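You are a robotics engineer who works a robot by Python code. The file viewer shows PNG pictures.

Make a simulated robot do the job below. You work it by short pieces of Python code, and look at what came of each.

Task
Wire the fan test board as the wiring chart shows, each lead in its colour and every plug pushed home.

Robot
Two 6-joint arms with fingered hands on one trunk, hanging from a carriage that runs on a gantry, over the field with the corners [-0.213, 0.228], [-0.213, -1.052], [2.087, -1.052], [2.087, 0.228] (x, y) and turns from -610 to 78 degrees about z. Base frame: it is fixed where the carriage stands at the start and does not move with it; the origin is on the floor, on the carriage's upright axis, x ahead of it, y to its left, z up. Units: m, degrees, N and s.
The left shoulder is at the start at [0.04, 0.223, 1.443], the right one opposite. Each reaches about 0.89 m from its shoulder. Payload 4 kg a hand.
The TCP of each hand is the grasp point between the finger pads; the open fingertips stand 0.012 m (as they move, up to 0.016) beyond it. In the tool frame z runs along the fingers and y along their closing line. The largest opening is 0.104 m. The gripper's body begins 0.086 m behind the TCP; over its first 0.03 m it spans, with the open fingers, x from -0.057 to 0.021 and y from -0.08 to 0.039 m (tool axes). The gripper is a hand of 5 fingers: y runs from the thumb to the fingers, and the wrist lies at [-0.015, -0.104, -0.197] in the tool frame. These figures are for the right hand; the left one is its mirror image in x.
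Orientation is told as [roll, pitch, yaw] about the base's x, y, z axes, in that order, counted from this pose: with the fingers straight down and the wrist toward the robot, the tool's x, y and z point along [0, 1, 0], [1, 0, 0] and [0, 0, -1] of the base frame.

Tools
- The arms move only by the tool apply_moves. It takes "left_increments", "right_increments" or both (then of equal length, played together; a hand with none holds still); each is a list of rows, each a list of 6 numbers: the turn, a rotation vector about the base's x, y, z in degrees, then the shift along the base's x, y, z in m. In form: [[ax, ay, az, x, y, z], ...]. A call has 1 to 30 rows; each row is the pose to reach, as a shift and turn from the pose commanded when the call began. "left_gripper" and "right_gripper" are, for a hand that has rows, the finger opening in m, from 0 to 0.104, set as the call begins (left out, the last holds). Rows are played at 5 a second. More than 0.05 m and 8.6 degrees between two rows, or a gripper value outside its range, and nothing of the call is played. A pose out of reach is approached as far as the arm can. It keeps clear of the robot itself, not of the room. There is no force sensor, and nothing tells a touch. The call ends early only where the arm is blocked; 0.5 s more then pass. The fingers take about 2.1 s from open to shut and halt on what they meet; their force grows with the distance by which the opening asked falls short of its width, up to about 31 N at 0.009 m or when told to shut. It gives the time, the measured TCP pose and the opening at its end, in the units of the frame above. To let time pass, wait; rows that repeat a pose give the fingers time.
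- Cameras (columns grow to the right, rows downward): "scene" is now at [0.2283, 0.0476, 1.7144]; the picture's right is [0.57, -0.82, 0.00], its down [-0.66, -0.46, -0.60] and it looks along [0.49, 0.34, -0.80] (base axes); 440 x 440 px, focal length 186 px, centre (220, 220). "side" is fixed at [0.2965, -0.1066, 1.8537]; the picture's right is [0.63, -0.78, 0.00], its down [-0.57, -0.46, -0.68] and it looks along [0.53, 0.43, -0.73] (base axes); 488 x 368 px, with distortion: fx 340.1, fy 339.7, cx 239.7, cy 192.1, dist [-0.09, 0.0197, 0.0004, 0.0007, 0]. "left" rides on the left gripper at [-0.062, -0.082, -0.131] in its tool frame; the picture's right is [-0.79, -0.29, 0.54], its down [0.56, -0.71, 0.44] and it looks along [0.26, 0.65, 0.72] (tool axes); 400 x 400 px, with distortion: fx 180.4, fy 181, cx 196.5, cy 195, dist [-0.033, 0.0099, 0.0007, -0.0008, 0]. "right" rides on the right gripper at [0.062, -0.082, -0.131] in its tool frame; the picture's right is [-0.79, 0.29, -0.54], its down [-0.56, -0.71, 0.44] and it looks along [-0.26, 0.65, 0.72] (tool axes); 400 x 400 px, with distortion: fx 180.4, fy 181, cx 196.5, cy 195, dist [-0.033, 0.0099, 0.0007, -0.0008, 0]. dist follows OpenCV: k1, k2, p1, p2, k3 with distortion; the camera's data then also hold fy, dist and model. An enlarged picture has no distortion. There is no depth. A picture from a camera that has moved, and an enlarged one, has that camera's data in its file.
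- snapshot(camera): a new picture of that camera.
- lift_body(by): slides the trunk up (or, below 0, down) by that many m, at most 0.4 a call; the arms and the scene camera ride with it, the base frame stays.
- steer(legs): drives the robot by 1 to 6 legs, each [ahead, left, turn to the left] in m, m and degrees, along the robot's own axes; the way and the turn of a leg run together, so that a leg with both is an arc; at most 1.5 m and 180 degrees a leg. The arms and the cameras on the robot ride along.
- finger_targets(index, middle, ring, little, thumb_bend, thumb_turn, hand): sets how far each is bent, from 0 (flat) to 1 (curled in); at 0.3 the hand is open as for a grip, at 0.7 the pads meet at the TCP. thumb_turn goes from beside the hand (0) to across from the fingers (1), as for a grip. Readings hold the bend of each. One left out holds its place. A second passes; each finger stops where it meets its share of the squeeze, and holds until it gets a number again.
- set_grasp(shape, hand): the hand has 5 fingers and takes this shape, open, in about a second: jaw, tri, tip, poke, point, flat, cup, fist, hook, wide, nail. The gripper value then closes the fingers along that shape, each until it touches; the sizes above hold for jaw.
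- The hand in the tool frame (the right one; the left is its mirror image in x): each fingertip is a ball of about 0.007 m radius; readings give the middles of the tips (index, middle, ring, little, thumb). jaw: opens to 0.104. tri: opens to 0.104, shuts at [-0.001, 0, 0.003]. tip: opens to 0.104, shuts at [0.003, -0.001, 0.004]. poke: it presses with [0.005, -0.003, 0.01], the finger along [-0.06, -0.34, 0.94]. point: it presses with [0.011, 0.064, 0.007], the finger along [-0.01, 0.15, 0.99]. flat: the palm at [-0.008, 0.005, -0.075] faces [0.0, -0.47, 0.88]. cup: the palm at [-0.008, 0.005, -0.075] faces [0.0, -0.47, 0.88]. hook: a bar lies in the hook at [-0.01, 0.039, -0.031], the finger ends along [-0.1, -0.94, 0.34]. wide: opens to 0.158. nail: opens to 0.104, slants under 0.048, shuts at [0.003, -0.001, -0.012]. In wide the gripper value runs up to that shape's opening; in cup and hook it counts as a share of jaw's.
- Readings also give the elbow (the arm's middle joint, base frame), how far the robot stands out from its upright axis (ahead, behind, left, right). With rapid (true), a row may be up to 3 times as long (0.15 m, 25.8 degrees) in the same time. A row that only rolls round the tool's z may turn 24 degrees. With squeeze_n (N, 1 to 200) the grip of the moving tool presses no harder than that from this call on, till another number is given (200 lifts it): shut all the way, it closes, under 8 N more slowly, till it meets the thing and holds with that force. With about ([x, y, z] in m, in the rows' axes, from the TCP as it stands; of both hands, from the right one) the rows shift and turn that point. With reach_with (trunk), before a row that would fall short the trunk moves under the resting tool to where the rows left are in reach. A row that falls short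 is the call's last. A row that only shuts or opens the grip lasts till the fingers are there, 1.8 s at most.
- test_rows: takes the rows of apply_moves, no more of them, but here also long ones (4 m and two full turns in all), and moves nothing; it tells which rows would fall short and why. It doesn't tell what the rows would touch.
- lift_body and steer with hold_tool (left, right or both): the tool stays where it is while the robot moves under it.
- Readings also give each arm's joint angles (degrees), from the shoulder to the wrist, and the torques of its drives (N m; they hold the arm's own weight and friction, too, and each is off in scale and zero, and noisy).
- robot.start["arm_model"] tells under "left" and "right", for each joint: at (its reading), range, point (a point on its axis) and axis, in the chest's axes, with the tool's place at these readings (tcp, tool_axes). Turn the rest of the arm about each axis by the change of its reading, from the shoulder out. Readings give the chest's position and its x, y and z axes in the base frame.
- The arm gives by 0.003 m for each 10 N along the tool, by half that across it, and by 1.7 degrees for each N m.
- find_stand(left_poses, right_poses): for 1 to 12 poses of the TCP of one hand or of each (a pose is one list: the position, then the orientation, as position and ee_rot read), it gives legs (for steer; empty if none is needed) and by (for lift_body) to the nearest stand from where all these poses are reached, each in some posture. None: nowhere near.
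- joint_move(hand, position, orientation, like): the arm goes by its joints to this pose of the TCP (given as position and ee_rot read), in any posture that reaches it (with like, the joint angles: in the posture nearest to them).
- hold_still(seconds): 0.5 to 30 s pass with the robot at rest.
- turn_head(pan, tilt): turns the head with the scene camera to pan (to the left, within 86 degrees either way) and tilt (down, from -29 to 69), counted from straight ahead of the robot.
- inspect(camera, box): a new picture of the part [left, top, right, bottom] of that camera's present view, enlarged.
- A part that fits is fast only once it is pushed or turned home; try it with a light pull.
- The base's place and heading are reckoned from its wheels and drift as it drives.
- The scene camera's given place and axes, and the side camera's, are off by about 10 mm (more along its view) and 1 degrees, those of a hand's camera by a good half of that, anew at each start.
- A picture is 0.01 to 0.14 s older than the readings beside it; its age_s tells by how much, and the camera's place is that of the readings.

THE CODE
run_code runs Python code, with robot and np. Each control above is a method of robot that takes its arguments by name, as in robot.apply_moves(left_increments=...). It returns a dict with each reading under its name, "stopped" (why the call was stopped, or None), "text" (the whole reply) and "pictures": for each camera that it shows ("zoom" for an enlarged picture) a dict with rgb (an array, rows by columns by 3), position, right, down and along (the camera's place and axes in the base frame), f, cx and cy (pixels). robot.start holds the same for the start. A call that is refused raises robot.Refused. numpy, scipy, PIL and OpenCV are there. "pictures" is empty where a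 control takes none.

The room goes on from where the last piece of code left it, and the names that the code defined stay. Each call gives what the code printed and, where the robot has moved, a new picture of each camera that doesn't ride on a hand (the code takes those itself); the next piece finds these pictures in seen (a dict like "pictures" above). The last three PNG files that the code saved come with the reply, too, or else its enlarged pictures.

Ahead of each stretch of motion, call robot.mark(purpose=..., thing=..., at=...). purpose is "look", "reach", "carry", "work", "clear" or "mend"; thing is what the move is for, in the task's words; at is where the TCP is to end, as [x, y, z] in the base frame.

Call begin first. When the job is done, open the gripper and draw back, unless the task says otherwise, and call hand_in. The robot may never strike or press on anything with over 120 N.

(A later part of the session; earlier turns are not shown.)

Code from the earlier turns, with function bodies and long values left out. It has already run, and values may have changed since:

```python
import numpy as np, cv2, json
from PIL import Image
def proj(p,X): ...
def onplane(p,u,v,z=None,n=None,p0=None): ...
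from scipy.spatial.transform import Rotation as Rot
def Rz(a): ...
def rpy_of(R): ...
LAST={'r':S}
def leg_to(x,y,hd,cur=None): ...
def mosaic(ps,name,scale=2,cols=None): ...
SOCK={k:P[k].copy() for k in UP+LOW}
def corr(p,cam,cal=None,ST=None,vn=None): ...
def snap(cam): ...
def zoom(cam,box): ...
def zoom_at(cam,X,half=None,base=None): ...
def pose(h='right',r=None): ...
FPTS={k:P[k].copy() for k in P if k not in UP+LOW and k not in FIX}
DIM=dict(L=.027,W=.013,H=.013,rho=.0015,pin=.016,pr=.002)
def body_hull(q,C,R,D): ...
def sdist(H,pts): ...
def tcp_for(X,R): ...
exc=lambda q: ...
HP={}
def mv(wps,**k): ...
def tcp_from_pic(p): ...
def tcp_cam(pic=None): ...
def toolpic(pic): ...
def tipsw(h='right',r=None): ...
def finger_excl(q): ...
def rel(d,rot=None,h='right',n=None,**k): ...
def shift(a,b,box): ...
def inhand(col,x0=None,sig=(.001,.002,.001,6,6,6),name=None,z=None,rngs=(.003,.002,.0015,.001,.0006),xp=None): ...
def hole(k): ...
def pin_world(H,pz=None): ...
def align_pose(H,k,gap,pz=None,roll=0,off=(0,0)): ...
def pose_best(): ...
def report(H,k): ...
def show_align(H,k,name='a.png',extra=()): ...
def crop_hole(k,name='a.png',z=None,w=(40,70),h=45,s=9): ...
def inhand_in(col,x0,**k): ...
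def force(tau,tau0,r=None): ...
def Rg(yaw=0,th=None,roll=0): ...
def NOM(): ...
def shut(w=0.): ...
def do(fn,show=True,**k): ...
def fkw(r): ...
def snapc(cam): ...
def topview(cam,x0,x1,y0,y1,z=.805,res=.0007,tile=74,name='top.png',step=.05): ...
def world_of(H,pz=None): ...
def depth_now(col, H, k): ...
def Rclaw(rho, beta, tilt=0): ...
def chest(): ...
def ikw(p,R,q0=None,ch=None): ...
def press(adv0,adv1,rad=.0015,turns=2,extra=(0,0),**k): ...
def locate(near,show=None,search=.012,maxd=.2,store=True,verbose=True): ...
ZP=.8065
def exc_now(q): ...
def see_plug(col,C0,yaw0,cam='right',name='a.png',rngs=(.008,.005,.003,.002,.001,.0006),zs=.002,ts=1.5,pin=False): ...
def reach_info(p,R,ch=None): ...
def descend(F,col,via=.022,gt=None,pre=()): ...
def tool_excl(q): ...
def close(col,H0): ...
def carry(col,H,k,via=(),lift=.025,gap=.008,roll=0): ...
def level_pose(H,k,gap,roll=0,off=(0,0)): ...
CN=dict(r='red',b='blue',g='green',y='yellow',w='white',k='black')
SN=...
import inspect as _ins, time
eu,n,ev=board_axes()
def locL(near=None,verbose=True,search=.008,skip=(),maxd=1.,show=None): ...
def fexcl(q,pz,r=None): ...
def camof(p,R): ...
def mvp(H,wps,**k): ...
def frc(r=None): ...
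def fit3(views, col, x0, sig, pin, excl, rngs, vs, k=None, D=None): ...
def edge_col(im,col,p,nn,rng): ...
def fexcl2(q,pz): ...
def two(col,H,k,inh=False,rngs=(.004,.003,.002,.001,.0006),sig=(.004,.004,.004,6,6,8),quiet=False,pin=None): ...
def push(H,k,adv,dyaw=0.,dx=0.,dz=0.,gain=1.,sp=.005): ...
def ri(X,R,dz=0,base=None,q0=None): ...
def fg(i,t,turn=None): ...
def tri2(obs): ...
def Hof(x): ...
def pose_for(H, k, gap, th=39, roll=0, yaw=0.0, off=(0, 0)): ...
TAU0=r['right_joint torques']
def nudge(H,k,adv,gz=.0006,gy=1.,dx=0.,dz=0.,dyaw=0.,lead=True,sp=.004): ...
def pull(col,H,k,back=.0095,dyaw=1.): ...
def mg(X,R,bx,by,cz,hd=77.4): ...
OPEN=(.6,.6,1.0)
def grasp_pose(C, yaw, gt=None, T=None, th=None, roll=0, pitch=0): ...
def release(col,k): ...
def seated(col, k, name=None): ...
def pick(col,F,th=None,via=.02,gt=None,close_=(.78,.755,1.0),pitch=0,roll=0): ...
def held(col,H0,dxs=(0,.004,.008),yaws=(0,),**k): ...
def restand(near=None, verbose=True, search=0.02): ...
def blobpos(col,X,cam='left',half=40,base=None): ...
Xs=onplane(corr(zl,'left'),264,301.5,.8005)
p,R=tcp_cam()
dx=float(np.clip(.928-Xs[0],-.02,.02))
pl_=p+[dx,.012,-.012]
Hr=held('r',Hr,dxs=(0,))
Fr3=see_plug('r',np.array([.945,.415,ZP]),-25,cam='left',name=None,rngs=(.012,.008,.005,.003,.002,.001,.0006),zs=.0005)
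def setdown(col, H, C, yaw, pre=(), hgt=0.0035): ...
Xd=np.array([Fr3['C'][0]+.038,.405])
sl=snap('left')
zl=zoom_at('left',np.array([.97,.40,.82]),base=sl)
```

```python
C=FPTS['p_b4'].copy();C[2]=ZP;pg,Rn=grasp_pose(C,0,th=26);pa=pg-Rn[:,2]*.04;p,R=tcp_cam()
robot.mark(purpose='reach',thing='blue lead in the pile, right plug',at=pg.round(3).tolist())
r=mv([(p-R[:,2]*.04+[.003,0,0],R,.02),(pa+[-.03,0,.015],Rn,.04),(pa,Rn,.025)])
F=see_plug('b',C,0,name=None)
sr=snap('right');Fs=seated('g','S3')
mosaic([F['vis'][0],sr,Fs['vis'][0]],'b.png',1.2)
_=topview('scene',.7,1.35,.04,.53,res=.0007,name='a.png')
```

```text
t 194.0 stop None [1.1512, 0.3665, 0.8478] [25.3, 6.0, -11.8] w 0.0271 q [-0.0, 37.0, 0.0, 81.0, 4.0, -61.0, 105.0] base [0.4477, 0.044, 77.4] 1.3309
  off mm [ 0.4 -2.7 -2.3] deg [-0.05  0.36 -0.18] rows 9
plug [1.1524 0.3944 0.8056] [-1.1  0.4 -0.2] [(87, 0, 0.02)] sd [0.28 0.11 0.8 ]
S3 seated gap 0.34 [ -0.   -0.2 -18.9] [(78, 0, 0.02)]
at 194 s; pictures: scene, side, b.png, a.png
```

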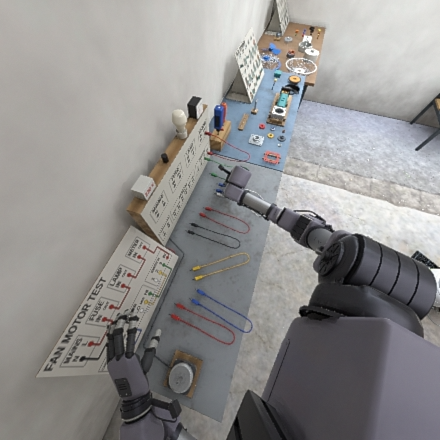

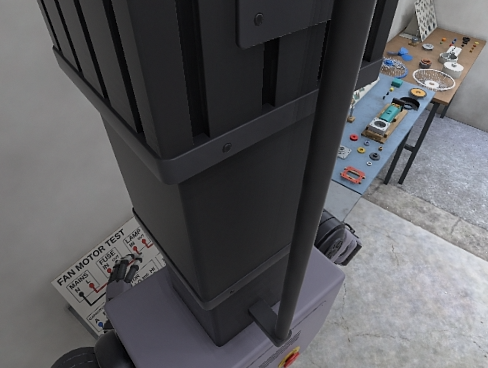

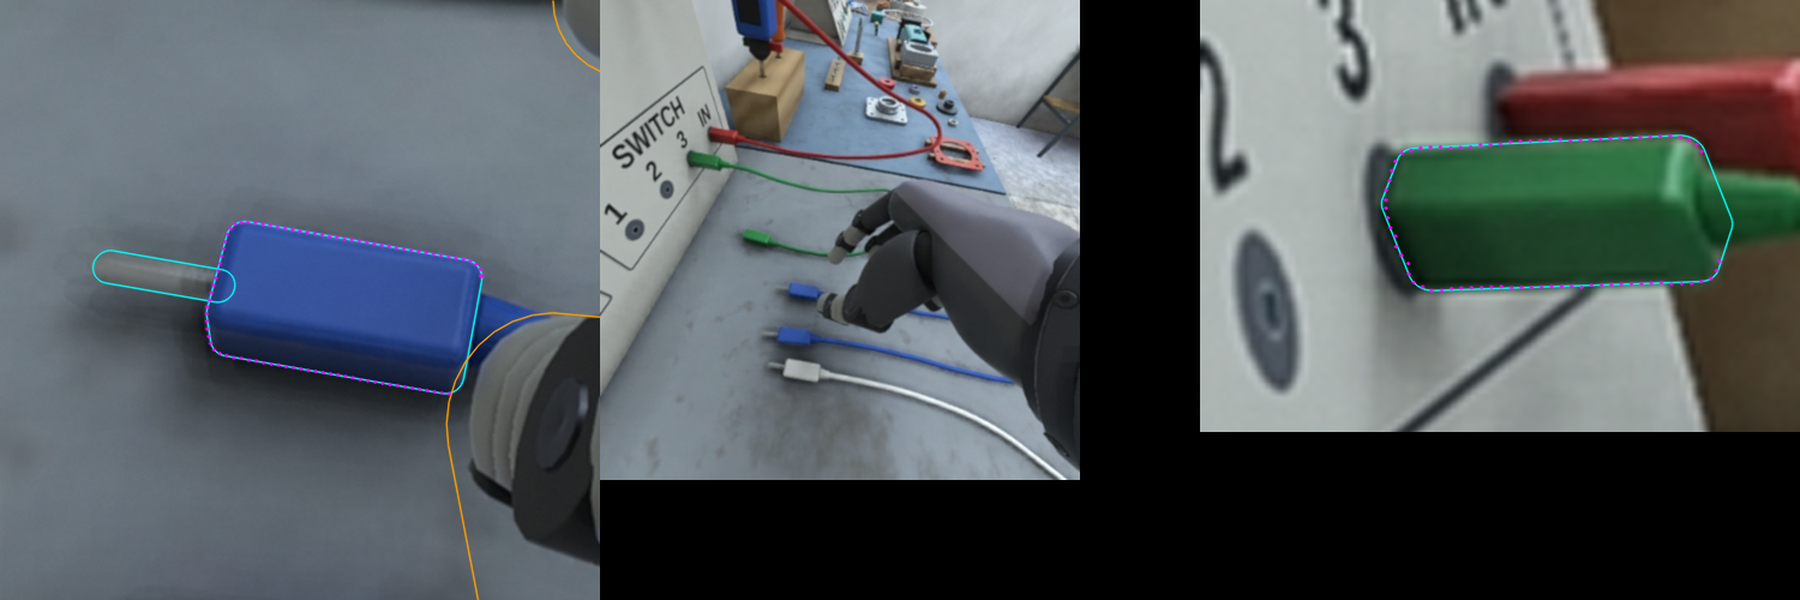

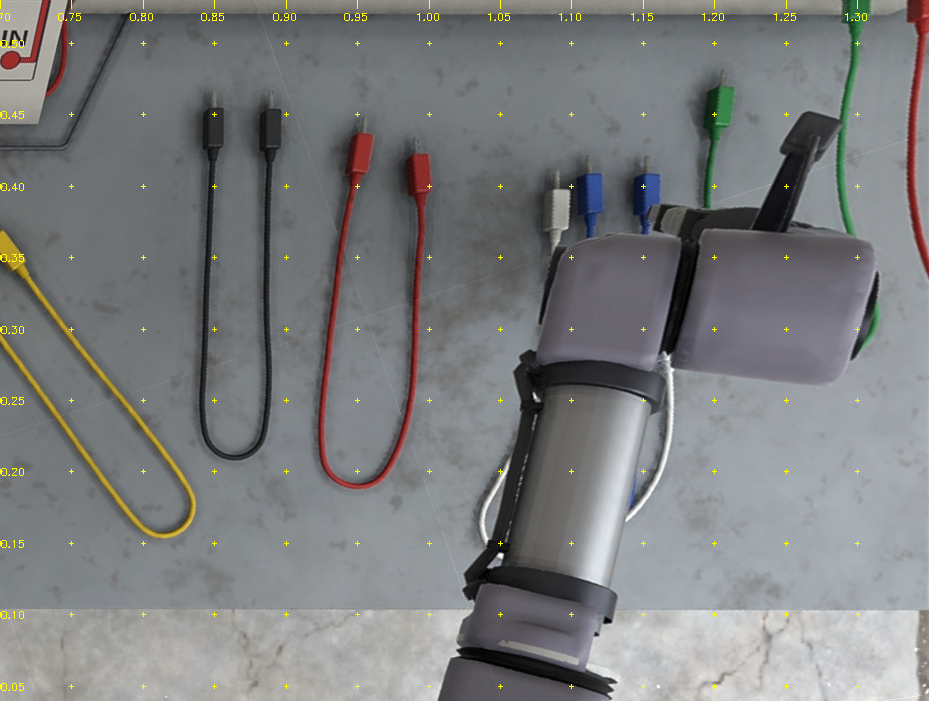

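```python
for k_ in('SI','TO'): seated('r',k_)
H0=pick('b',F,th=26)
robot.mark(purpose='carry',thing='blue lead, out of the pile to the left end of the board',at=[.812,.43,.81])
p,R=tcp_cam()
r=mv([(p+[0,0,.025],R,.015),(np.array([1.14,.44,1.08]),R,.04)])
r=do('lift_body',by=.22)
Hb=held('b',H0)
sl=snap('left');zs=zoom_at('scene',np.array([1.12,.32,.84]),half=45);zl=zoom_at('left',np.array([1.11,.38,.88]),half=45,base=sl)
mosaic([zs,zl,Hb['vis'][0]],'a.png',1.2)
```

```text
SI seated gap 0.37 [ 0.2 -1.4  6.6] [(53, 0, 0.17)]
TO seated gap 0.48 [0.1 0.4 3.1] [(72, 0, 0.18)]
t 195.7 stop None [1.1504, 0.3839, 0.8118] [24.8, 5.6, -12.8] w 0.0271 q [6.0, 32.0, 0.0, 71.0, -2.0, -56.0, 103.0] base [0.4477, 0.044, 77.4] 1.3309
  off mm [-0.8 -0.5 -0.3] deg [-0.61  0.08 -0.05] rows 4
inhand [ 0.84  4.33 -6.03] [-0.5 10.   0.3] sd [0.25 0.12 0.56] [0.4 0.8 0.9] [(90, 45, 0.026)] tip [ 1.08 31.23 -1.31]
  meant [ 0.3  4.5 -6.3]
t 196.9 [0.62, 1.0, 1.0, 1.0, 0.73, 1.0] [0.0068, 0.0174, 0.004] [0.0027, -0.0006, 0.001]
t 199.6 stop None [1.1386, 0.4396, 1.0786] [24.8, 5.6, -12.8] w 0.0058 q [23.0, 42.0, 0.0, 97.0, 10.0, -96.0, 94.0] base [0.4477, 0.044, 77.4] 1.3309
  off mm [-1.4 -1.5 -1.4] deg [-0.2   0.02 -0.03] rows 10
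t 202.9 stop None [1.1393, 0.4388, 1.2973] [24.8, 5.6, -12.8] w 0.0058 q [23.0, 42.0, 0.0, 97.0, 10.0, -96.0, 94.0] base [0.4477, 0.044, 77.4] 1.5489
held [ 7.   2.7 -0.1] [ 0.6 11.9  0.1] [(47, 48, 0.019)]
at 207 s; pictures: scene, side, a.png
```

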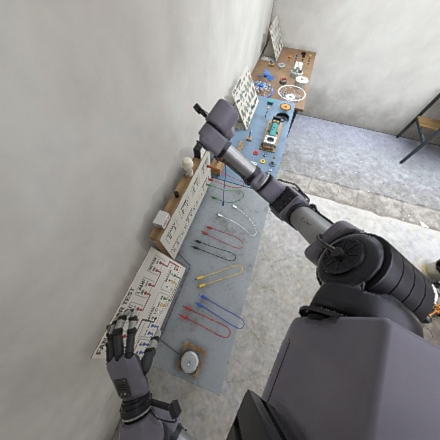

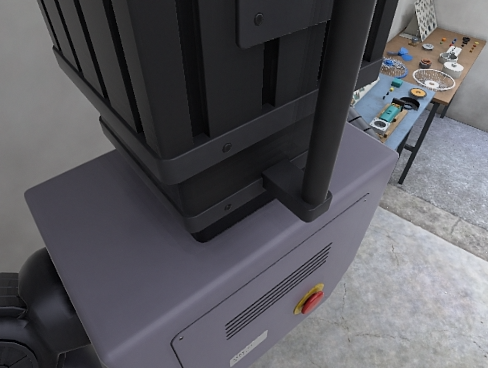

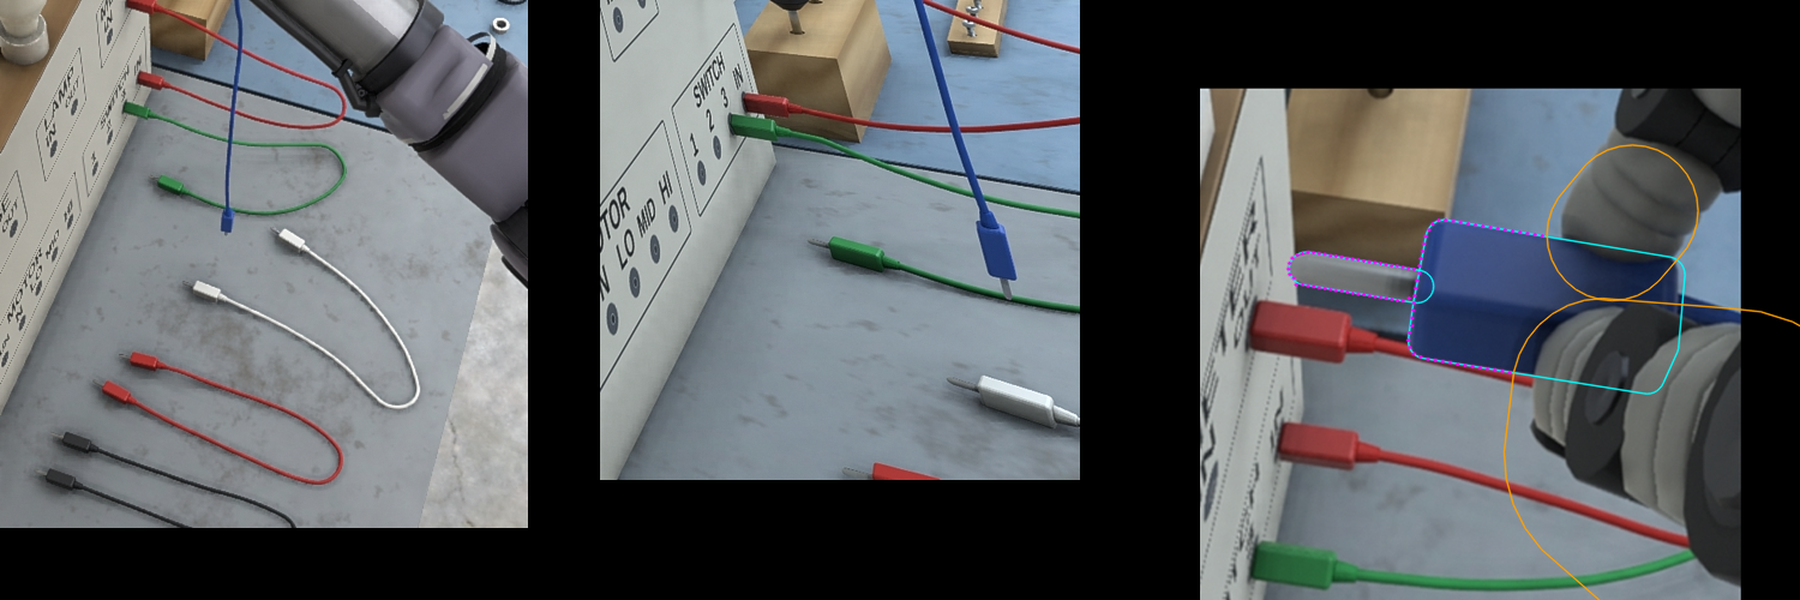

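```python
X=tri2([(zs,'scene',227/1.2,236/1.2),(zl,'left',408/1.2,298/1.2)]);p,R=tcp_cam();offb=X-p;print(X,offb)
tgt=np.array([.772,.425])-offb[:2];print(tgt)
bx=.27;pa=np.array([tgt[0]+(.4477-bx),min(tgt[1],.49),1.30]);print(pa,mg(pa,R,.4477,.044,1.549))
r=mv([(pa,R,.025)])
r=do('steer',legs=[leg_to(bx,.045,77.4)])
restand();print(tcp_cam()[0])
sl=snap('left');zs=zoom_at('scene',np.array([.78,.42,.84]));zl=zoom_at('left',np.array([.78,.43,.85]),half=40,base=sl)
mosaic([zs,zl,sl],'a.png',1.3)
```

```text
[1.14513709 0.37570784 0.83231121] [ 0.00625393 -0.06425458 -0.46614555]
[0.76574607 0.48925458]
[0.94344607 0.48925458 1.3       ] 6
t 209.8 stop None [0.9426, 0.4889, 1.2982] [25.0, 5.4, -12.9] w 0.0057 q [28.0, 4.0, 0.0, 107.0, -29.0, -109.0, 82.0] base [0.4477, 0.044, 77.4] 1.5492
  off mm [-0.8 -1.1 -1.8] deg [-0.02 -0.2  -0.2 ] rows 10
t 211.9 stop None [0.7675, 0.4886, 1.2998] [25.0, 5.5, -12.9] w 0.0057 q [28.0, 5.0, 0.0, 107.0, -29.0, -109.0, 82.0] base [0.2737, 0.0444, 77.4] 1.5491
stand 3 [-1.5 -0.3] -0.11 n 14 2 cost 2.6 [ 0.4  0.9 -0.4] [-0.4 -0.2 -0.1]
[0.76562374 0.48910026 1.3004363 ]
at 218 s; pictures: scene, side, a.png
```

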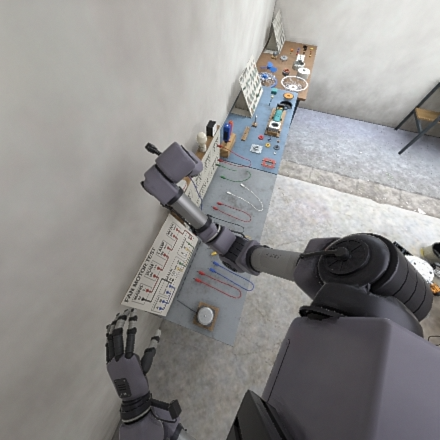

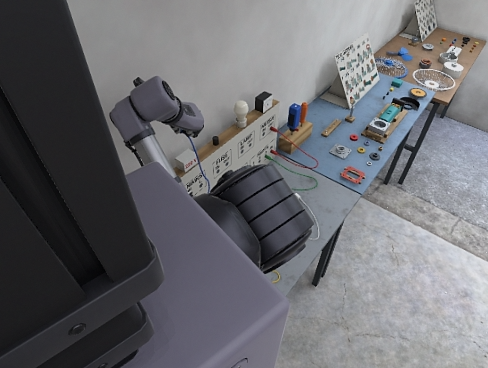

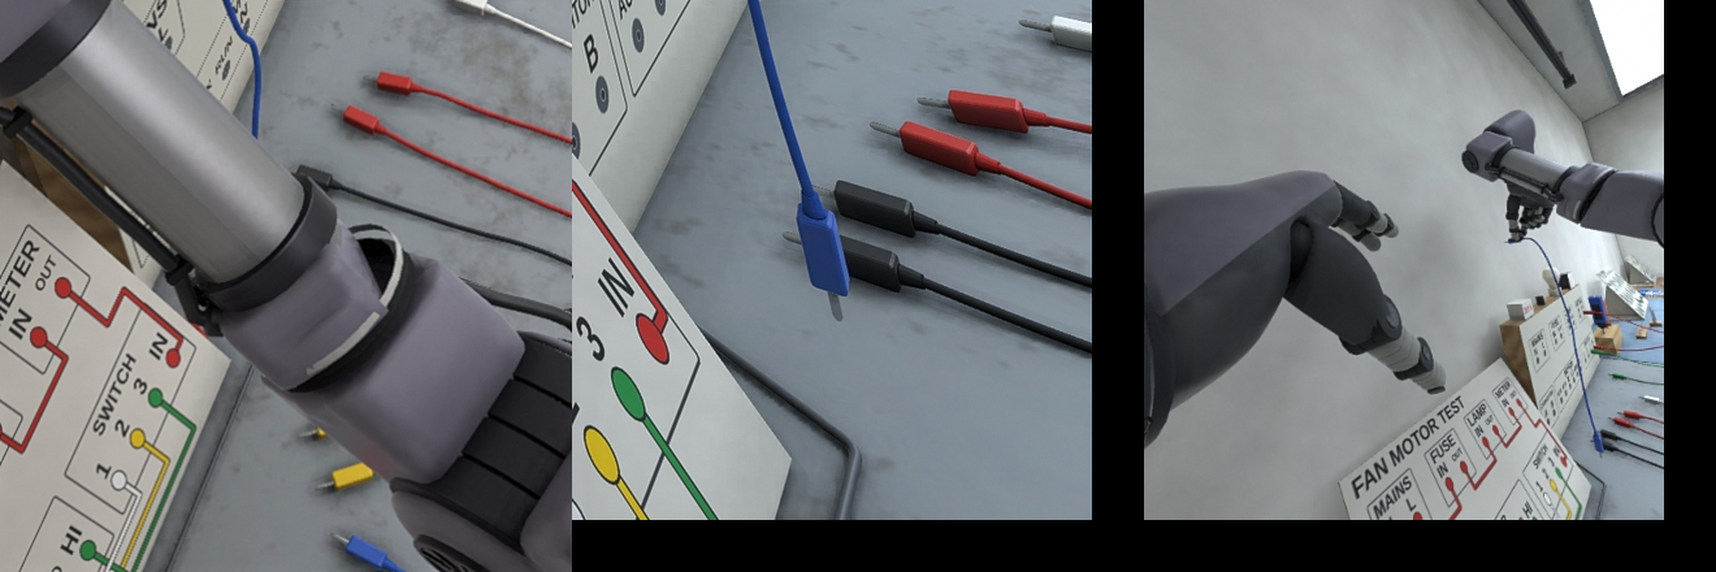

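```python
Xs=onplane(corr(zl,'left'),204.6,246,.834);print(Xs)
p,R=tcp_cam();dx=float(np.clip(.770-Xs[0],-.012,.012))
pl_=p+[dx,0,-.028]
r=mv([(pl_,R,.014),(pl_+[0,-.008,-.025],R,.02),(np.array([pl_[0]+.008,.425,1.20]),R,.03),(np.array([pl_[0]+.02,.41,1.16]),R,.03)])
r=do('lift_body',by=-.21)
Hb=held('b',Hb,dxs=(0,))
sl=snap('left');zl=zoom_at('left',np.array([.78,.41,.83]),half=40,base=sl);mosaic([zl,snap('right')],'a.png',1.3)
```

```text
[0.76849768 0.43156322 0.834     ]
t 220.4 stop None [0.7874, 0.4089, 1.1581] [25.1, 5.6, -12.9] w 0.0057 q [2.0, 14.0, 0.0, 111.0, -19.0, -92.0, 97.0] base [0.2706, 0.0471, 77.4] 1.5495
  off mm [-0.6 -2.3 -1.9] deg [-0.09 -0.   -0.  ] rows 9
t 223.6 stop None [0.7868, 0.4088, 0.9493] [25.1, 5.5, -12.9] w 0.0057 q [2.0, 14.0, 0.0, 111.0, -19.0, -92.0, 97.0] base [0.2706, 0.0471, 77.4] 1.3388
held [ 9.2  3.9 -4.2] [ 0.1 12.   9.8] [(52, 46, 0.026)]
at 224 s; pictures: scene, side, a.png
```

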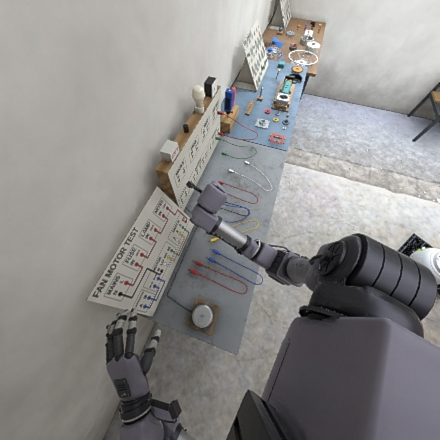

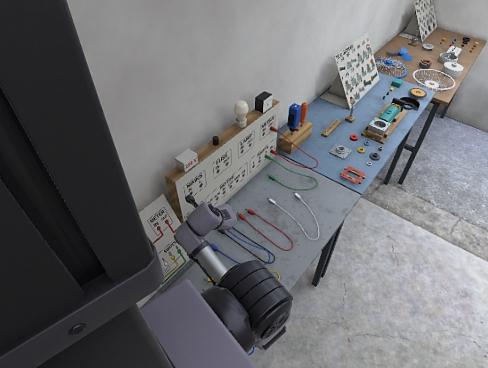

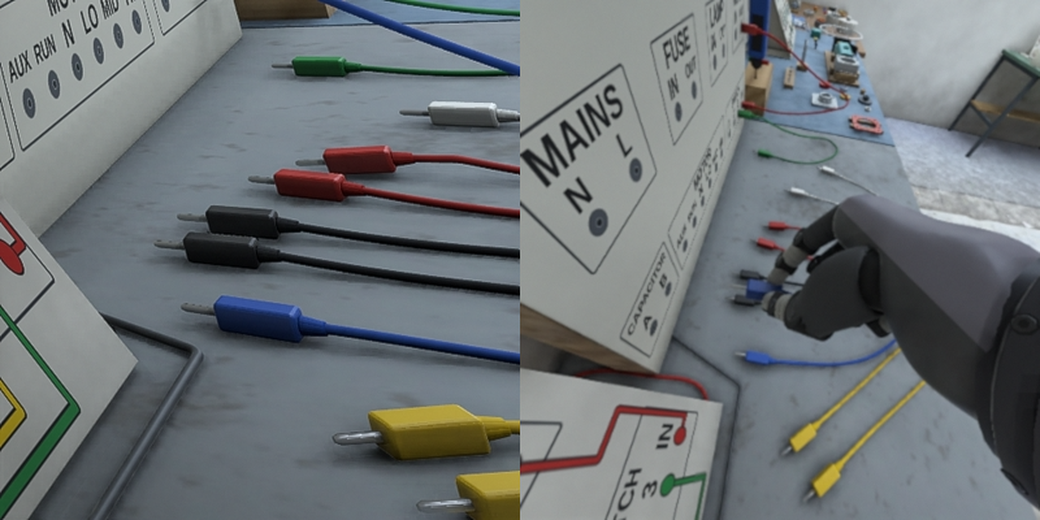

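```python
Fb3=see_plug('b',np.array([.775,.405,ZP]),-5,cam='right',name=None,rngs=(.012,.008,.005,.003,.002,.001,.0006),zs=.001)
Xd=np.array([min(Fb3['C'][0]+.04,.813),.41]);print(Xd)
setdown('b',Hb,Xd,0)
robot.mark(purpose='clear',thing='blue lead',at=(pose()[0]+[0,-.02,.05]).round(3).tolist())
fg(*OPEN)
zs=zoom_at('scene',np.array([1.13,.33,.81]));zl=zoom_at('left',np.array([.8,.41,.81]));mosaic([Fb3['vis'][0],zl,zs],'a.png',1.1)
```

```text
plug [0.775  0.4125 0.8059] [-4.1  0.6 -0.1] [(88, 0, 0.012)] sd [0.16 0.06 0.84]
[0.813 0.41 ]
tips at 0.8107 hand [ 25.  -4. -12.]
t 225.5 stop None [0.8025, 0.3987, 0.8092] [25.3, -4.4, -12.1] w 0.0053 q [-2.0, 8.0, 0.0, 85.0, -38.0, -64.0, 111.0] base [0.2706, 0.0471, 77.4] 1.3388
  off mm [-0.4 -2.1 -0.9] deg [-0.15  0.01 -0.26] rows 8
t 226.8 [0.6, 1.0, 1.0, 1.0, 0.5, 1.0] [0.0065, 0.0196, 0.0039] [0.0001, -0.0341, 0.0029]
at 227 s; pictures: scene, side, a.png
```

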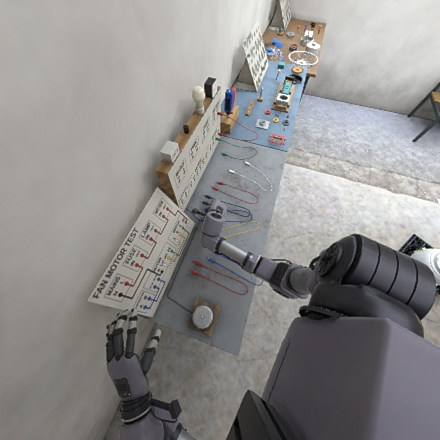

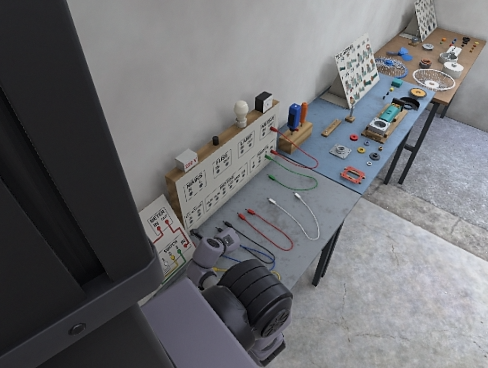

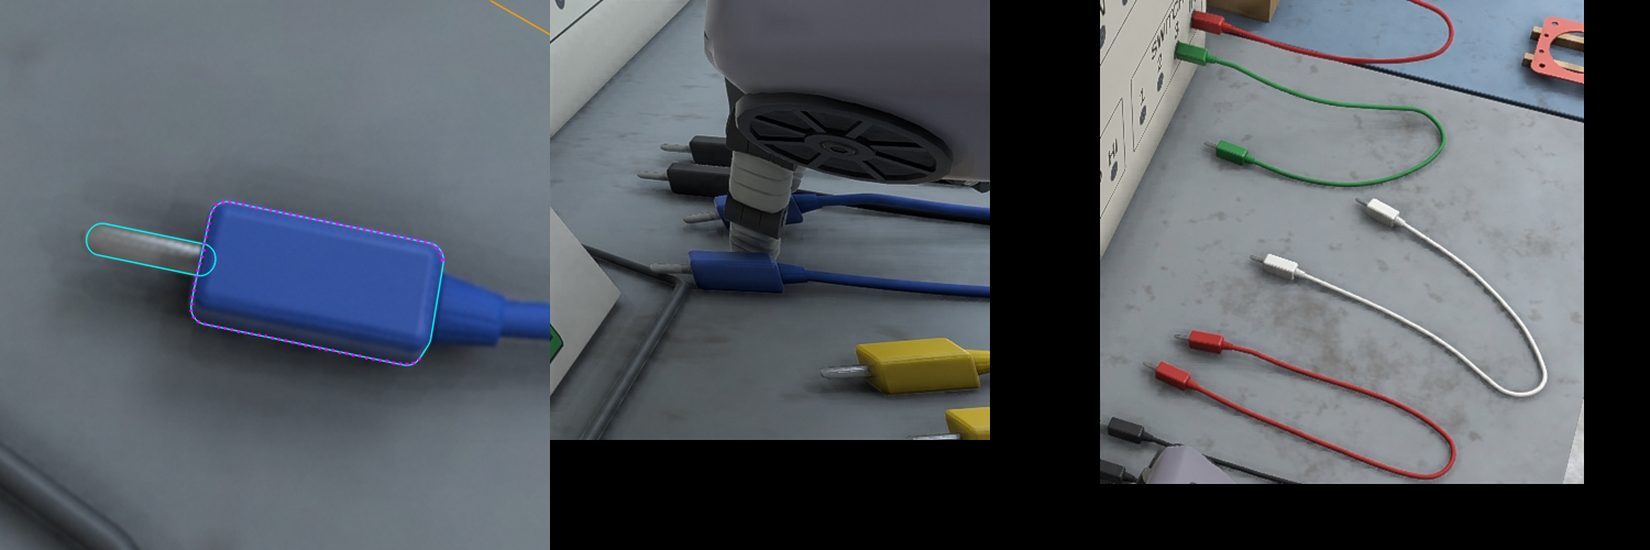

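```python
def findplug(col,X,cam='scene',yaws=(-40,-20,0,20,40),rng0=.01):
    z=zoom_at(cam,np.array([X[0],X[1],ZP]));HP['pose']=tcp_cam();best=None
    for y in yaws:
        F=fit3([(z,cam)],col,np.r_[X[:2],ZP,y,0,0],(.02,.02,.0005,25,1.5,1.5),False,exc_now if cam=='right' else None,(rng0,.006,.004,.003,.002,.001),[.0001])
        F['q']=F['rr'][0][0]/(.05+(F['rr'][0][2] or 9))
        if best is None or F['q']>best['q']: best=F
    F=best;print('found',F['x'][:3].round(4),F['x'][3:].round(1),F['rr']);return F
Xw=onplane(corr(zs,'scene'),(1383-1100)/1.1,212/1.1,ZP);Fw=findplug('w',Xw)
pg,Rn=grasp_pose(Fw['C'],Fw['x'][3],T=[[.0065,.0196,.004],0,0,0,[.0002,-.0212,.003]][:1]*4+[[.0002,-.0212,.003]])
for bx in(.44,.47,.5): print(bx,[mg(X_,R_,bx,.045,1.339) for X_,R_ in[(pg,Rn),(pg-Rn[:,2]*.05,Rn),([1.157,.505,.868],Rg(-8)),([1.205,.45,.81],Rg(0)),([1.2,.505,.868],Rg(-8)),([1.006,.505,.868],Rg(-8)),([.95,.41,.81],Rg(-10))]])
mosaic([Fw['vis'][0]],'a.png',1)
```

```text
found [1.1766 0.3071 0.8065] [-18.4   0.2   0.1] [(51, 0, 0.23)]
0.44 [37, 29, 37, 20, 22, 34, 30]
0.47 [35, 27, 44, 31, 33, 30, 26]
0.5 [33, 27, 43, 35, 41, 26, 21]
at 227 s; pictures: a.png
```

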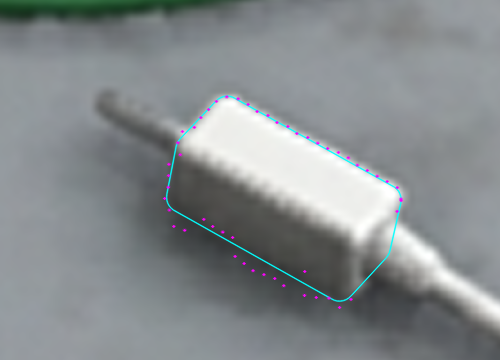

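```python
TOPEN=[[.0065,.0196,.004]]*4+[[.0002,-.0212,.003]]
pg,Rn=grasp_pose(Fw['C'],Fw['x'][3],T=TOPEN);pa=pg-Rn[:,2]*.04;p,R=tcp_cam()
robot.mark(purpose='reach',thing='white lead, right plug',at=pg.round(3).tolist())
r=mv([(p+[0,-.012,.035],R,.018),(np.array([pa[0]-.2,pa[1]+.005,.875]),Rn,.04)])
r=do('steer',legs=[leg_to(.47,.045,77.4)]);restand()
F=see_plug('w',Fw['C'],Fw['x'][3],name=None);print(r['right_fingertips'][0],r['right_fingertips'][4],r['right_bend'])
mosaic([F['vis'][0],snap('right')],'a.png',1.2)
```

```text
t 229.7 stop None [0.961, 0.277, 0.8661] [34.7, 7.3, -28.6] w 0.057 q [-23.0, 46.0, 0.0, 97.0, -2.0, -63.0, 144.0] base [0.2706, 0.0471, 77.4] 1.3391
  off mm [-4.8 -3.9 -8.9] deg [-0.66  0.02  0.33] rows 9
t 231.8 stop None [1.1579, 0.2711, 0.8674] [34.6, 7.1, -28.9] w 0.057 q [-23.0, 46.0, 0.0, 97.0, -2.0, -63.0, 143.0] base [0.4659, 0.0416, 77.0] 1.3385
stand 4 [-1.1  0. ] -0.1 n 17 17 cost 10.8 [ 0.7 -0.3 -0.6] [-1.4 -0.2 -0.1]
plug [1.177  0.3068 0.8064] [-17.3   0.3  -0.1] [(88, 0, 0.008)] sd [0.34 0.14 0.8 ]
[0.0065, 0.0196, 0.0039] [-0.0049, -0.0514, 0.0018] [0.6, 1.0, 1.0, 1.0, 0.38, 1.0]
at 232 s; pictures: scene, side, a.png
```

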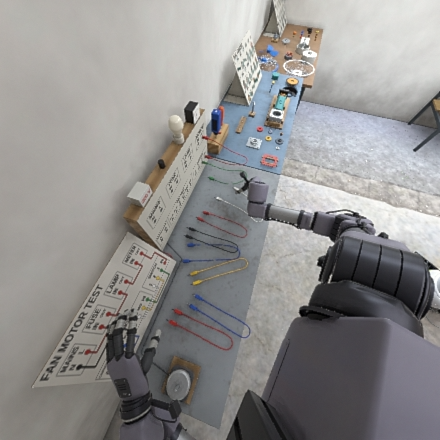

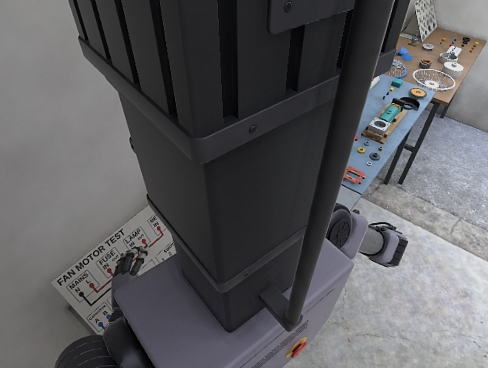

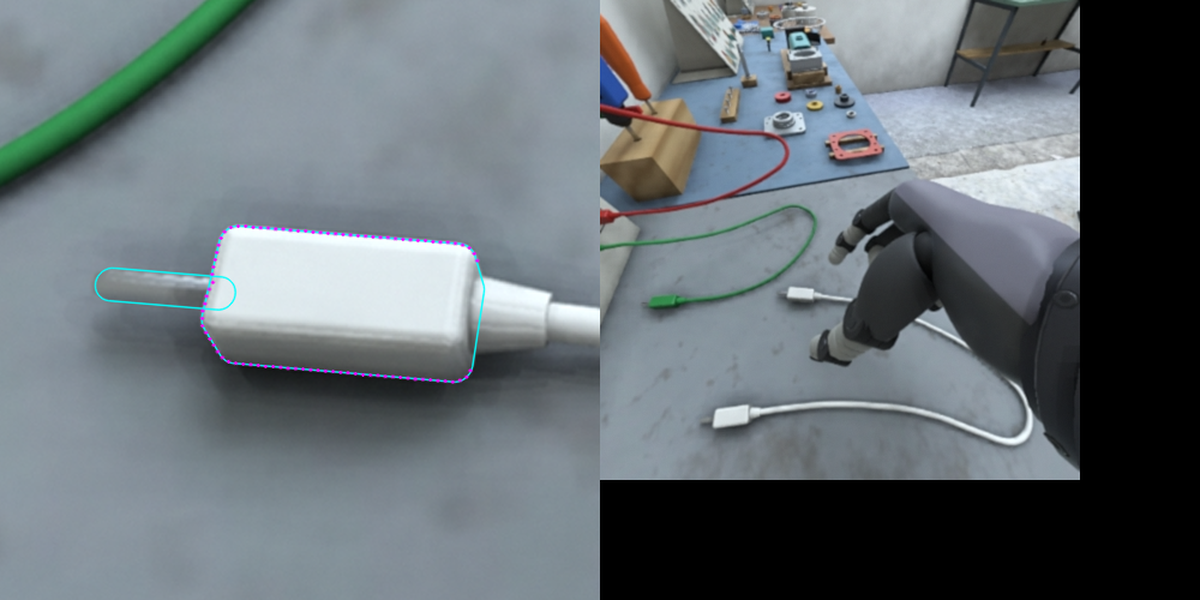

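```python
fg(*OPEN)
H0=pick('w',F,gt=(.002,.008,.004))
def lift_look(col,H0,k,up=(0,0,.025)):
    p,R=tcp_cam();r=mv([(p+np.array(up),R,.015)]);return held(col,H0)
Hw=held('w',H0,dxs=(0,.004,.008),yaws=(0,6))
mosaic([H0['vis'][0],Hw['vis'][0]],'a.png',1.2)
```

```text
t 233.7 [0.6, 1.0, 1.0, 1.0, 0.59, 1.0] [0.0065, 0.0196, 0.0039] [0.0, -0.0209, 0.0026]
t 235.0 stop None [1.1718, 0.2949, 0.8127] [35.1, 7.7, -28.0] w 0.0266 q [-12.0, 36.0, 0.0, 81.0, -8.0, -54.0, 136.0] base [0.4662, 0.0415, 77.0] 1.3385
  off mm [-0.2 -1.8  0.3] deg [-0.12  0.18 -0.19] rows 5
inhand [ 1.34  7.28 -8.14] [0.4 0.8 0. ] sd [0.24 0.13 0.56] [0.4 0.8 0.9] [(89, 42, 0.031)] tip [ 1.15 34.58 -7.78]
  meant [ 0.2  5.8 -7.7]
t 236.2 [0.64, 1.0, 1.0, 1.0, 0.72, 1.0] [0.0073, 0.0165, 0.0024] [0.0014, -0.0035, 0.002]
held [ 4.5  5.3 -5.9] [ 8.   0.3 -0.9] [(56, 44, 0.035)]
at 236 s; pictures: scene, side, a.png
```

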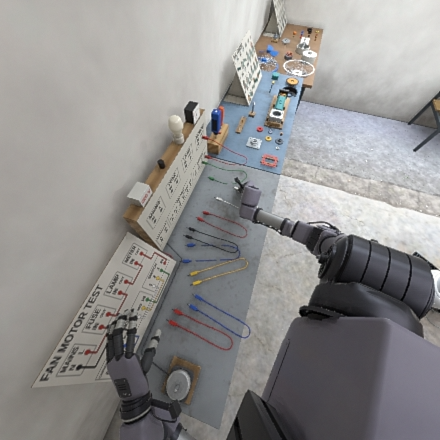

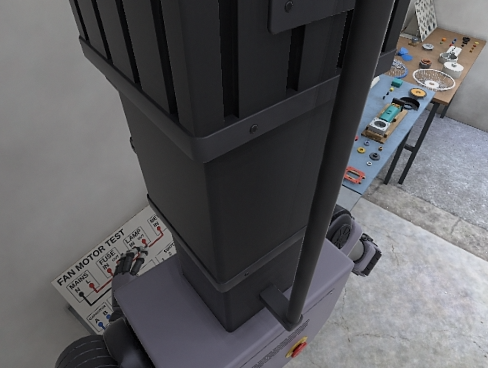

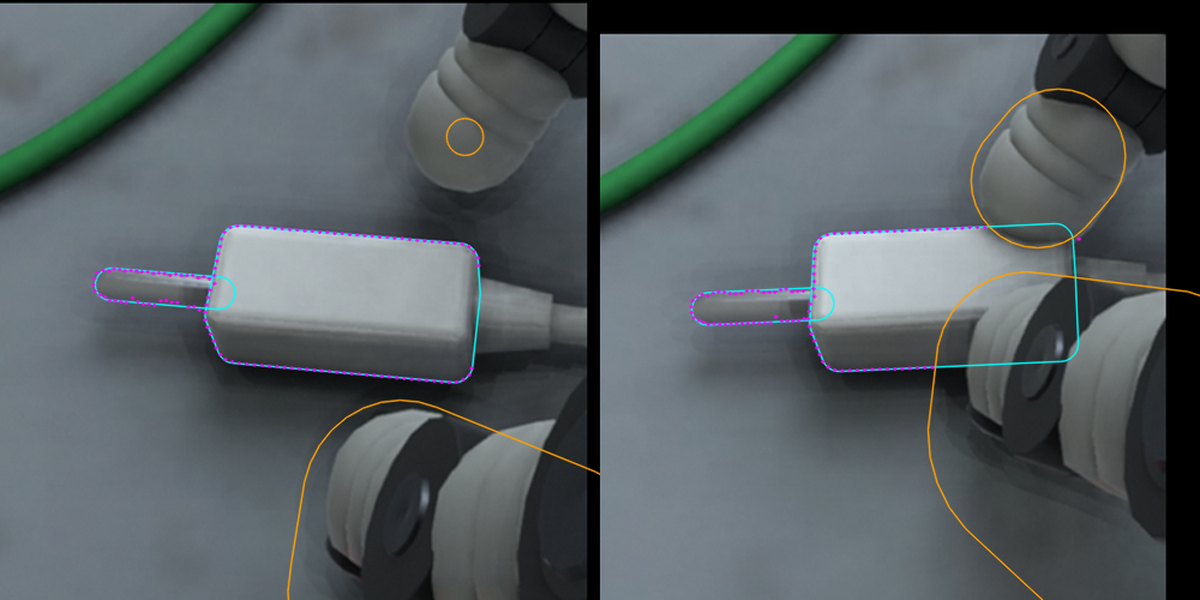

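```python
def plan_pose(H,k,gap,roll=0,minclr=.021,off=(0,0)):
    ths=np.arange(20,48,.25);pit=[np.degrees(np.arcsin((pose_for(H,k,0,t,roll)[1]@H['R'][:,1])[2])) for t in ths];th=ths[int(np.argmin(np.abs(pit)))]
    while True:
        p,R=pose_for(H,k,-.016,th,roll,yaw=-3);clr=(SOCK[k]-camof(p,R))@n
        if clr>=minclr or th>47: break
        th+=.25
    p,R=pose_for(H,k,gap,th,roll,off=off);return p,R,th,clr
def bring(col,H,k,via=(),lift=.025,roll=0,gap=.005,first=True):
    p,R=tcp_cam();pa,Ra,th,clr=plan_pose(H,k,gap,roll);print('th',th,'clr %.0f'%(clr*1000),rpy_of(Ra).round())
    robot.mark(purpose='carry',thing='%s lead, plug to %s'%(CN[col],SN[k]),at=pa.round(3).tolist())
    r=mv(([(p+[0,0,lift],R,.018)] if first else [])+[(np.array(v[0]),v[1] if len(v)>1 else Ra,.04) for v in via]+[(pa-n*.018+ev*.004,Ra,.04),(pa,Ra,.012)])
    global TAU0;TAU0=r['right_joint torques'];Hn=held(col,H,dxs=(0,))
    return two(col,Hn,k)
Hw1=bring('w',Hw,'S1',via=[([1.165,.36,.862],)])
mosaic(Hw1['vis']+[snap('left')],'a.png',1.3)
```

```text
th 35.75 clr 23 [ 35.   8. -19.]
t 238.6 stop None [1.1492, 0.4798, 0.8693] [35.0, 7.7, -18.5] w 0.0055 q [18.0, 23.0, 0.0, 66.0, -12.0, -57.0, 112.0] base [0.4662, 0.0415, 77.0] 1.3384
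  off mm [-1.5 -1.1 -0.5] deg [0.   0.16 0.02] rows 9
held [ 5.4  5.7 -7.7] [11.1  8.9  4.9] [(49, 47, 0.054)]
 inhand [ 6.   5.9 -8.6] [ 7.1 -0.4  2.4] | tip [ 0.1 -1.5 -2.1] GAP 15.0 ang [-0.8 -0.5] sd [0.3 0.4] [(58, 44, 0.05), (59, 27, 0.14)] off [-0.1  0.2  0. ] cam 48 ns 5 F [0. 0. 0.]
at 239 s; pictures: scene, side, a.png
```

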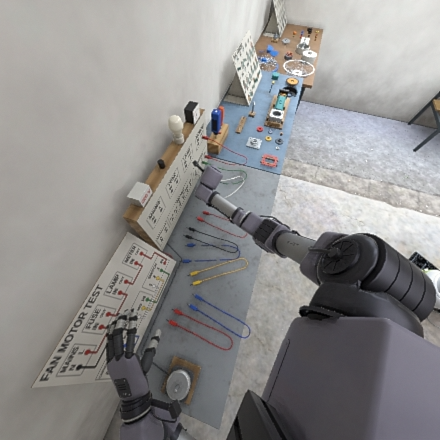

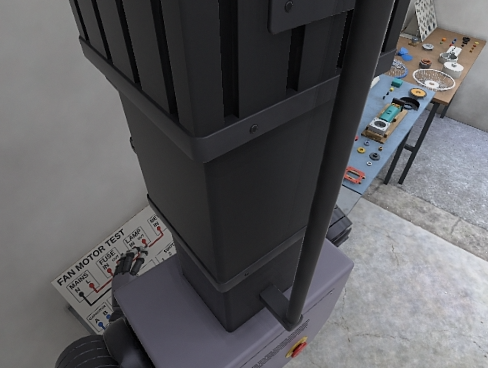

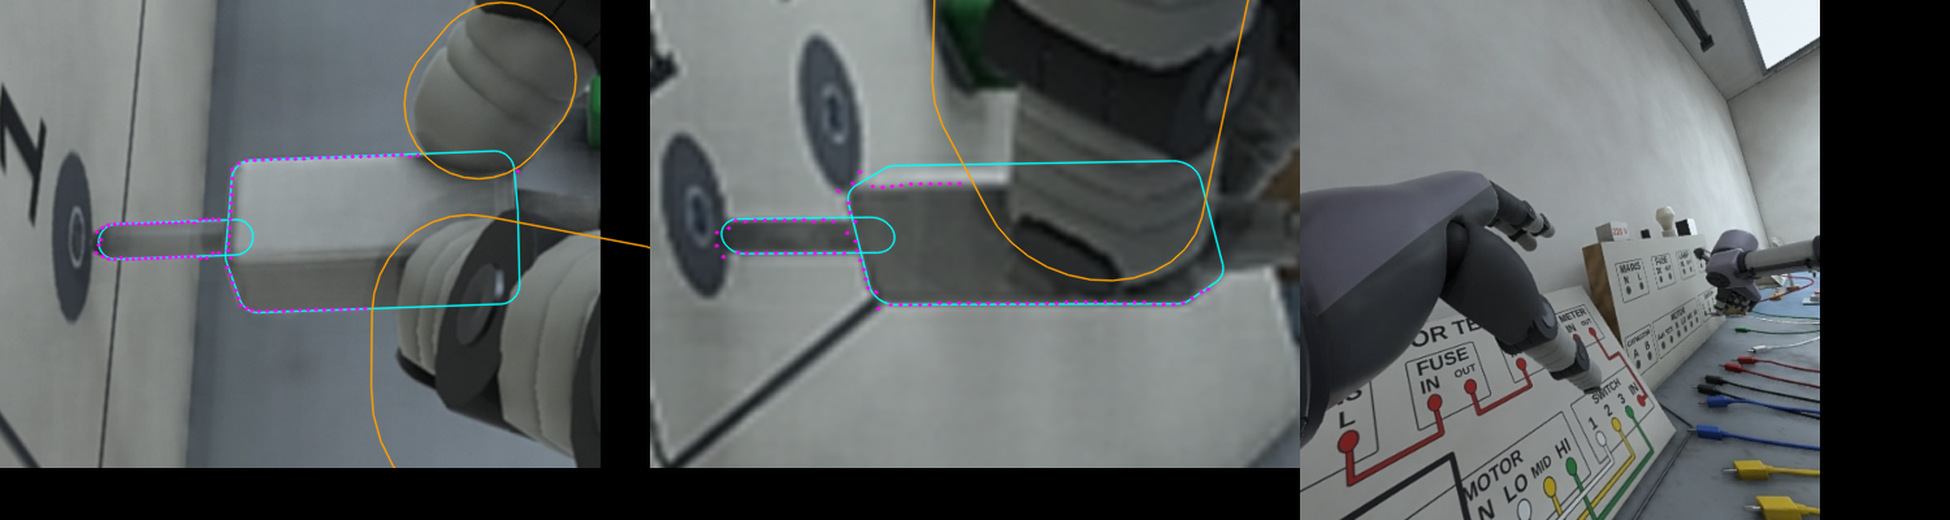

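```python
SIG=(.004,.004,.004,8,10,10)
def feed(col,H,k,roll=0,depth=.007,off=(0,0)):
    p,R=H['pz'];g=max(min(-H['d'][1],.004)*.6,.0012);p1,R1,th,clr=plan_pose(H,k,g,roll,off=off);pit=np.degrees(np.arcsin((R1@H['R'][:,1])[2]))
    robot.mark(purpose='work',thing='%s lead, push plug into %s'%(CN[col],SN[k]),at=(p1+n*(g+.0135)).round(3).tolist())
    w=[(p1,R1,.0025)]
    if abs(pit)>3.5: w+=[(p1+n*(g+.0035),R1,.003),(p1+n*(g+.0055)+ev*.0006*pit,R1,.003)]
    else: w+=[(p1+n*(g+depth),R1,.0045)]
    r=mvp(H,w);x=H['x'].copy()
    if abs(pit)>3.5: x[4]-=pit*.7
    return two(col,Hof(x),k,sig=SIG,pin=False)
def home(col,H,k,maxit=6,ff=(-.0008,-.0008,-1.)):
    Hs=[];first=True
    for it in range(maxit):
        g=H['gap'];Fy=frc()[1]
        if g<.0007: break
        if Fy>16 or H['cam']<.017: print('limit');break
        bad=max(abs(H['ang'][0]),abs(H['ang'][1]))
        if g>.0085 or (first and bad>3): r=nudge(H,k,min(max(g-.006,.001),.005)+.001)
        elif first: r=nudge(H,k,g+.0032,dx=ff[0],dz=ff[1],dyaw=ff[2],gz=.0004,lead=False);first=False
        else: r=nudge(H,k,.0008 if (bad>1.7 and Fy>9.5 and g>.002) else min(g+.0015,.003),gz=.0006,gy=.8,dx=-.0003*H['ang'][0],lead=False,sp=.003)
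        if r['stopped']: break
        H=two(col,H,k,inh=True,sig=SIG);Hs.append(H)
    return H
Hw2=feed('w',Hw1,'S1');mosaic(Hw2['vis'],'a.png',1.3)
```

```text
t 240.3 stop None [1.1496, 0.4869, 0.8687] [35.4, 7.8, -17.7] w 0.0054 q [19.0, 23.0, 0.0, 65.0, -12.0, -56.0, 111.0] base [0.4662, 0.0415, 77.0] 1.339
  off mm [ 0.2 -5.3 -3.6] deg [-0.34  0.22 -0.12] rows 5
 inhand [ 6.2  5.5 -9.4] [ 7.4 -0.4 13.4] | tip [ 1.   3.9 -2. ] GAP 9.6 ang [ 0.3 -0.1] sd [0.7 0.7] [(55, 0, 0.14), (60, 0, 0.22)] off [-0.1  0.3  0.1] cam 44 ns 6 F [-0.6  2.8 -0.1]
at 240 s; pictures: scene, side, a.png
```

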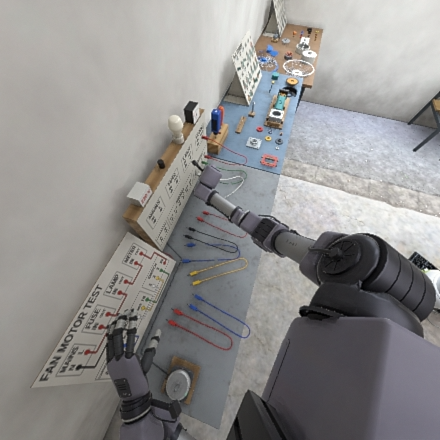

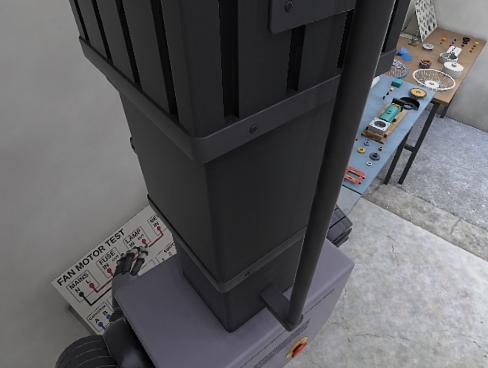

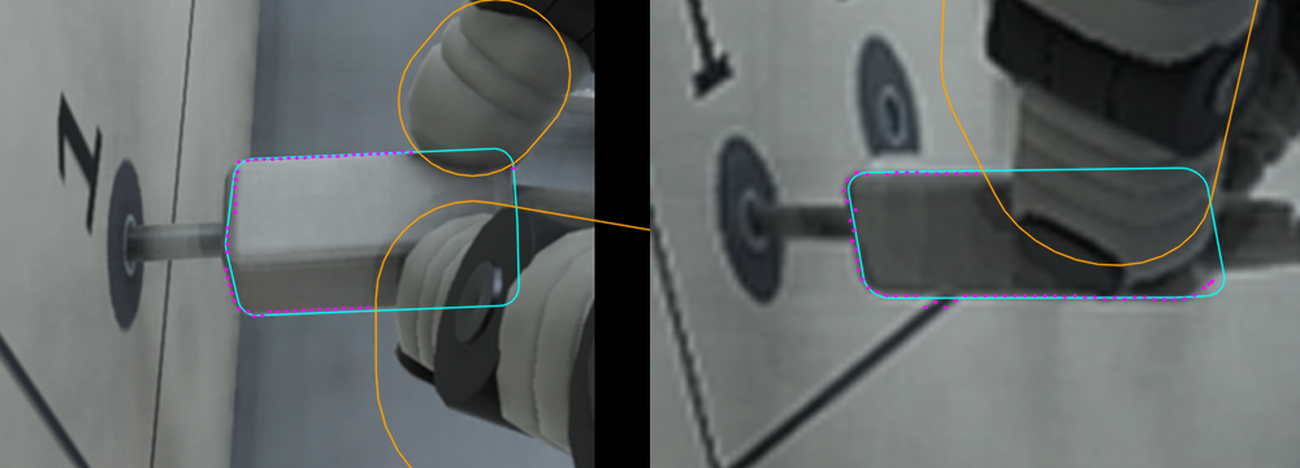

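```python
src=_ins.getsource(fit3)
def inner(q,C,R,D=DIM):
    h=np.array([D['W'],D['L'],D['H']])/2;c=R.T@(q['position']-C);s=np.sign(c);vis=np.abs(c)>h;S=[];m=D['rho']*.293
    for a,b,l in((0,2,1),(1,2,0),(0,1,2)):
        if vis[a] and vis[b]:
            X=np.zeros((2,3));X[:,a]=s[a]*(h[a]-m);X[:,b]=s[b]*(h[b]-m);X[:,l]=[-(h[l]-D['rho']),h[l]-D['rho']];S.append(proj(q,C+X@R.T))
    return S
def segd(S,P):
    t=S[1]-S[0];L=np.linalg.norm(t);t=t/L;u=(P-S[0])@t;d=(P-S[0])@np.array([-t[1],t[0]]);return np.where((u>-3)&(u<L+3),d,99.)
def bdist(q,C,R,D,P,col):
    d=sdist(body_hull(q,C,R,D),P)
    if col=='w':
        for S in inner(q,C,R,D): e=segd(S,P);d=np.where(np.abs(e)<np.abs(d),e*.7,d)
    return d
src=src.replace("res.append(sdist(body_hull(q,C-off(z,i),R,D),eb)/s_)","res.append(bdist(q,C-off(z,i),R,D,eb,col)/s_)")
src=src.replace("eb=edge_col(im,col,p[kk],nn[kk],max(2,rg_*sc));ep=np.zeros((0,2))","""eb=edge_col(im,col,p[kk],nn[kk],max(2,rg_*sc));ep=np.zeros((0,2))
            if col=='w':
                for S in inner(q,Ci,R,D)[:1]:
                    t=S[1]-S[0];m_=max(3,int(np.linalg.norm(t)/max(1.5,.0008*sc)));p=S[0]+np.linspace(0,1,m_)[:,None]*t;nn=np.tile(np.array([-t[1],t[0]])/np.linalg.norm(t),(m_,1));kk=np.ones(m_,bool)
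                    for Hx in EX[i]: kk&=sdist(Hx,p)>0
                    if kk.any(): eb=np.vstack([eb,_edges(im.transpose(2,0,1),p[kk],nn[kk],max(2,rg_*sc),False,1.5)])""")
src=src.replace("np.abs(sdist(body_hull(q,Ci,R,D),eb))","np.abs(bdist(q,Ci,R,D,eb,col))")
FIT3SRC=src;exec(src)
Hw2=two('w',Hw1,'S1',inh=True,sig=(.004,.004,.004,6,6,4));mosaic(Hw2['vis'],'a.png',1.3)
```

```text
inhand [ 5.8  5.7 -8.3] [9.3 2.  1.8] | tip [-0.2  3.9  0.1] GAP 9.6 ang [2.1 2.3] sd [0.5 0.5] [(72, 0, 0.03), (64, 0, 0.12)] off [-0.  0. -0.] cam 42 ns 6 F [-0.6  2.8 -0.1]
at 240 s; pictures: a.png
```

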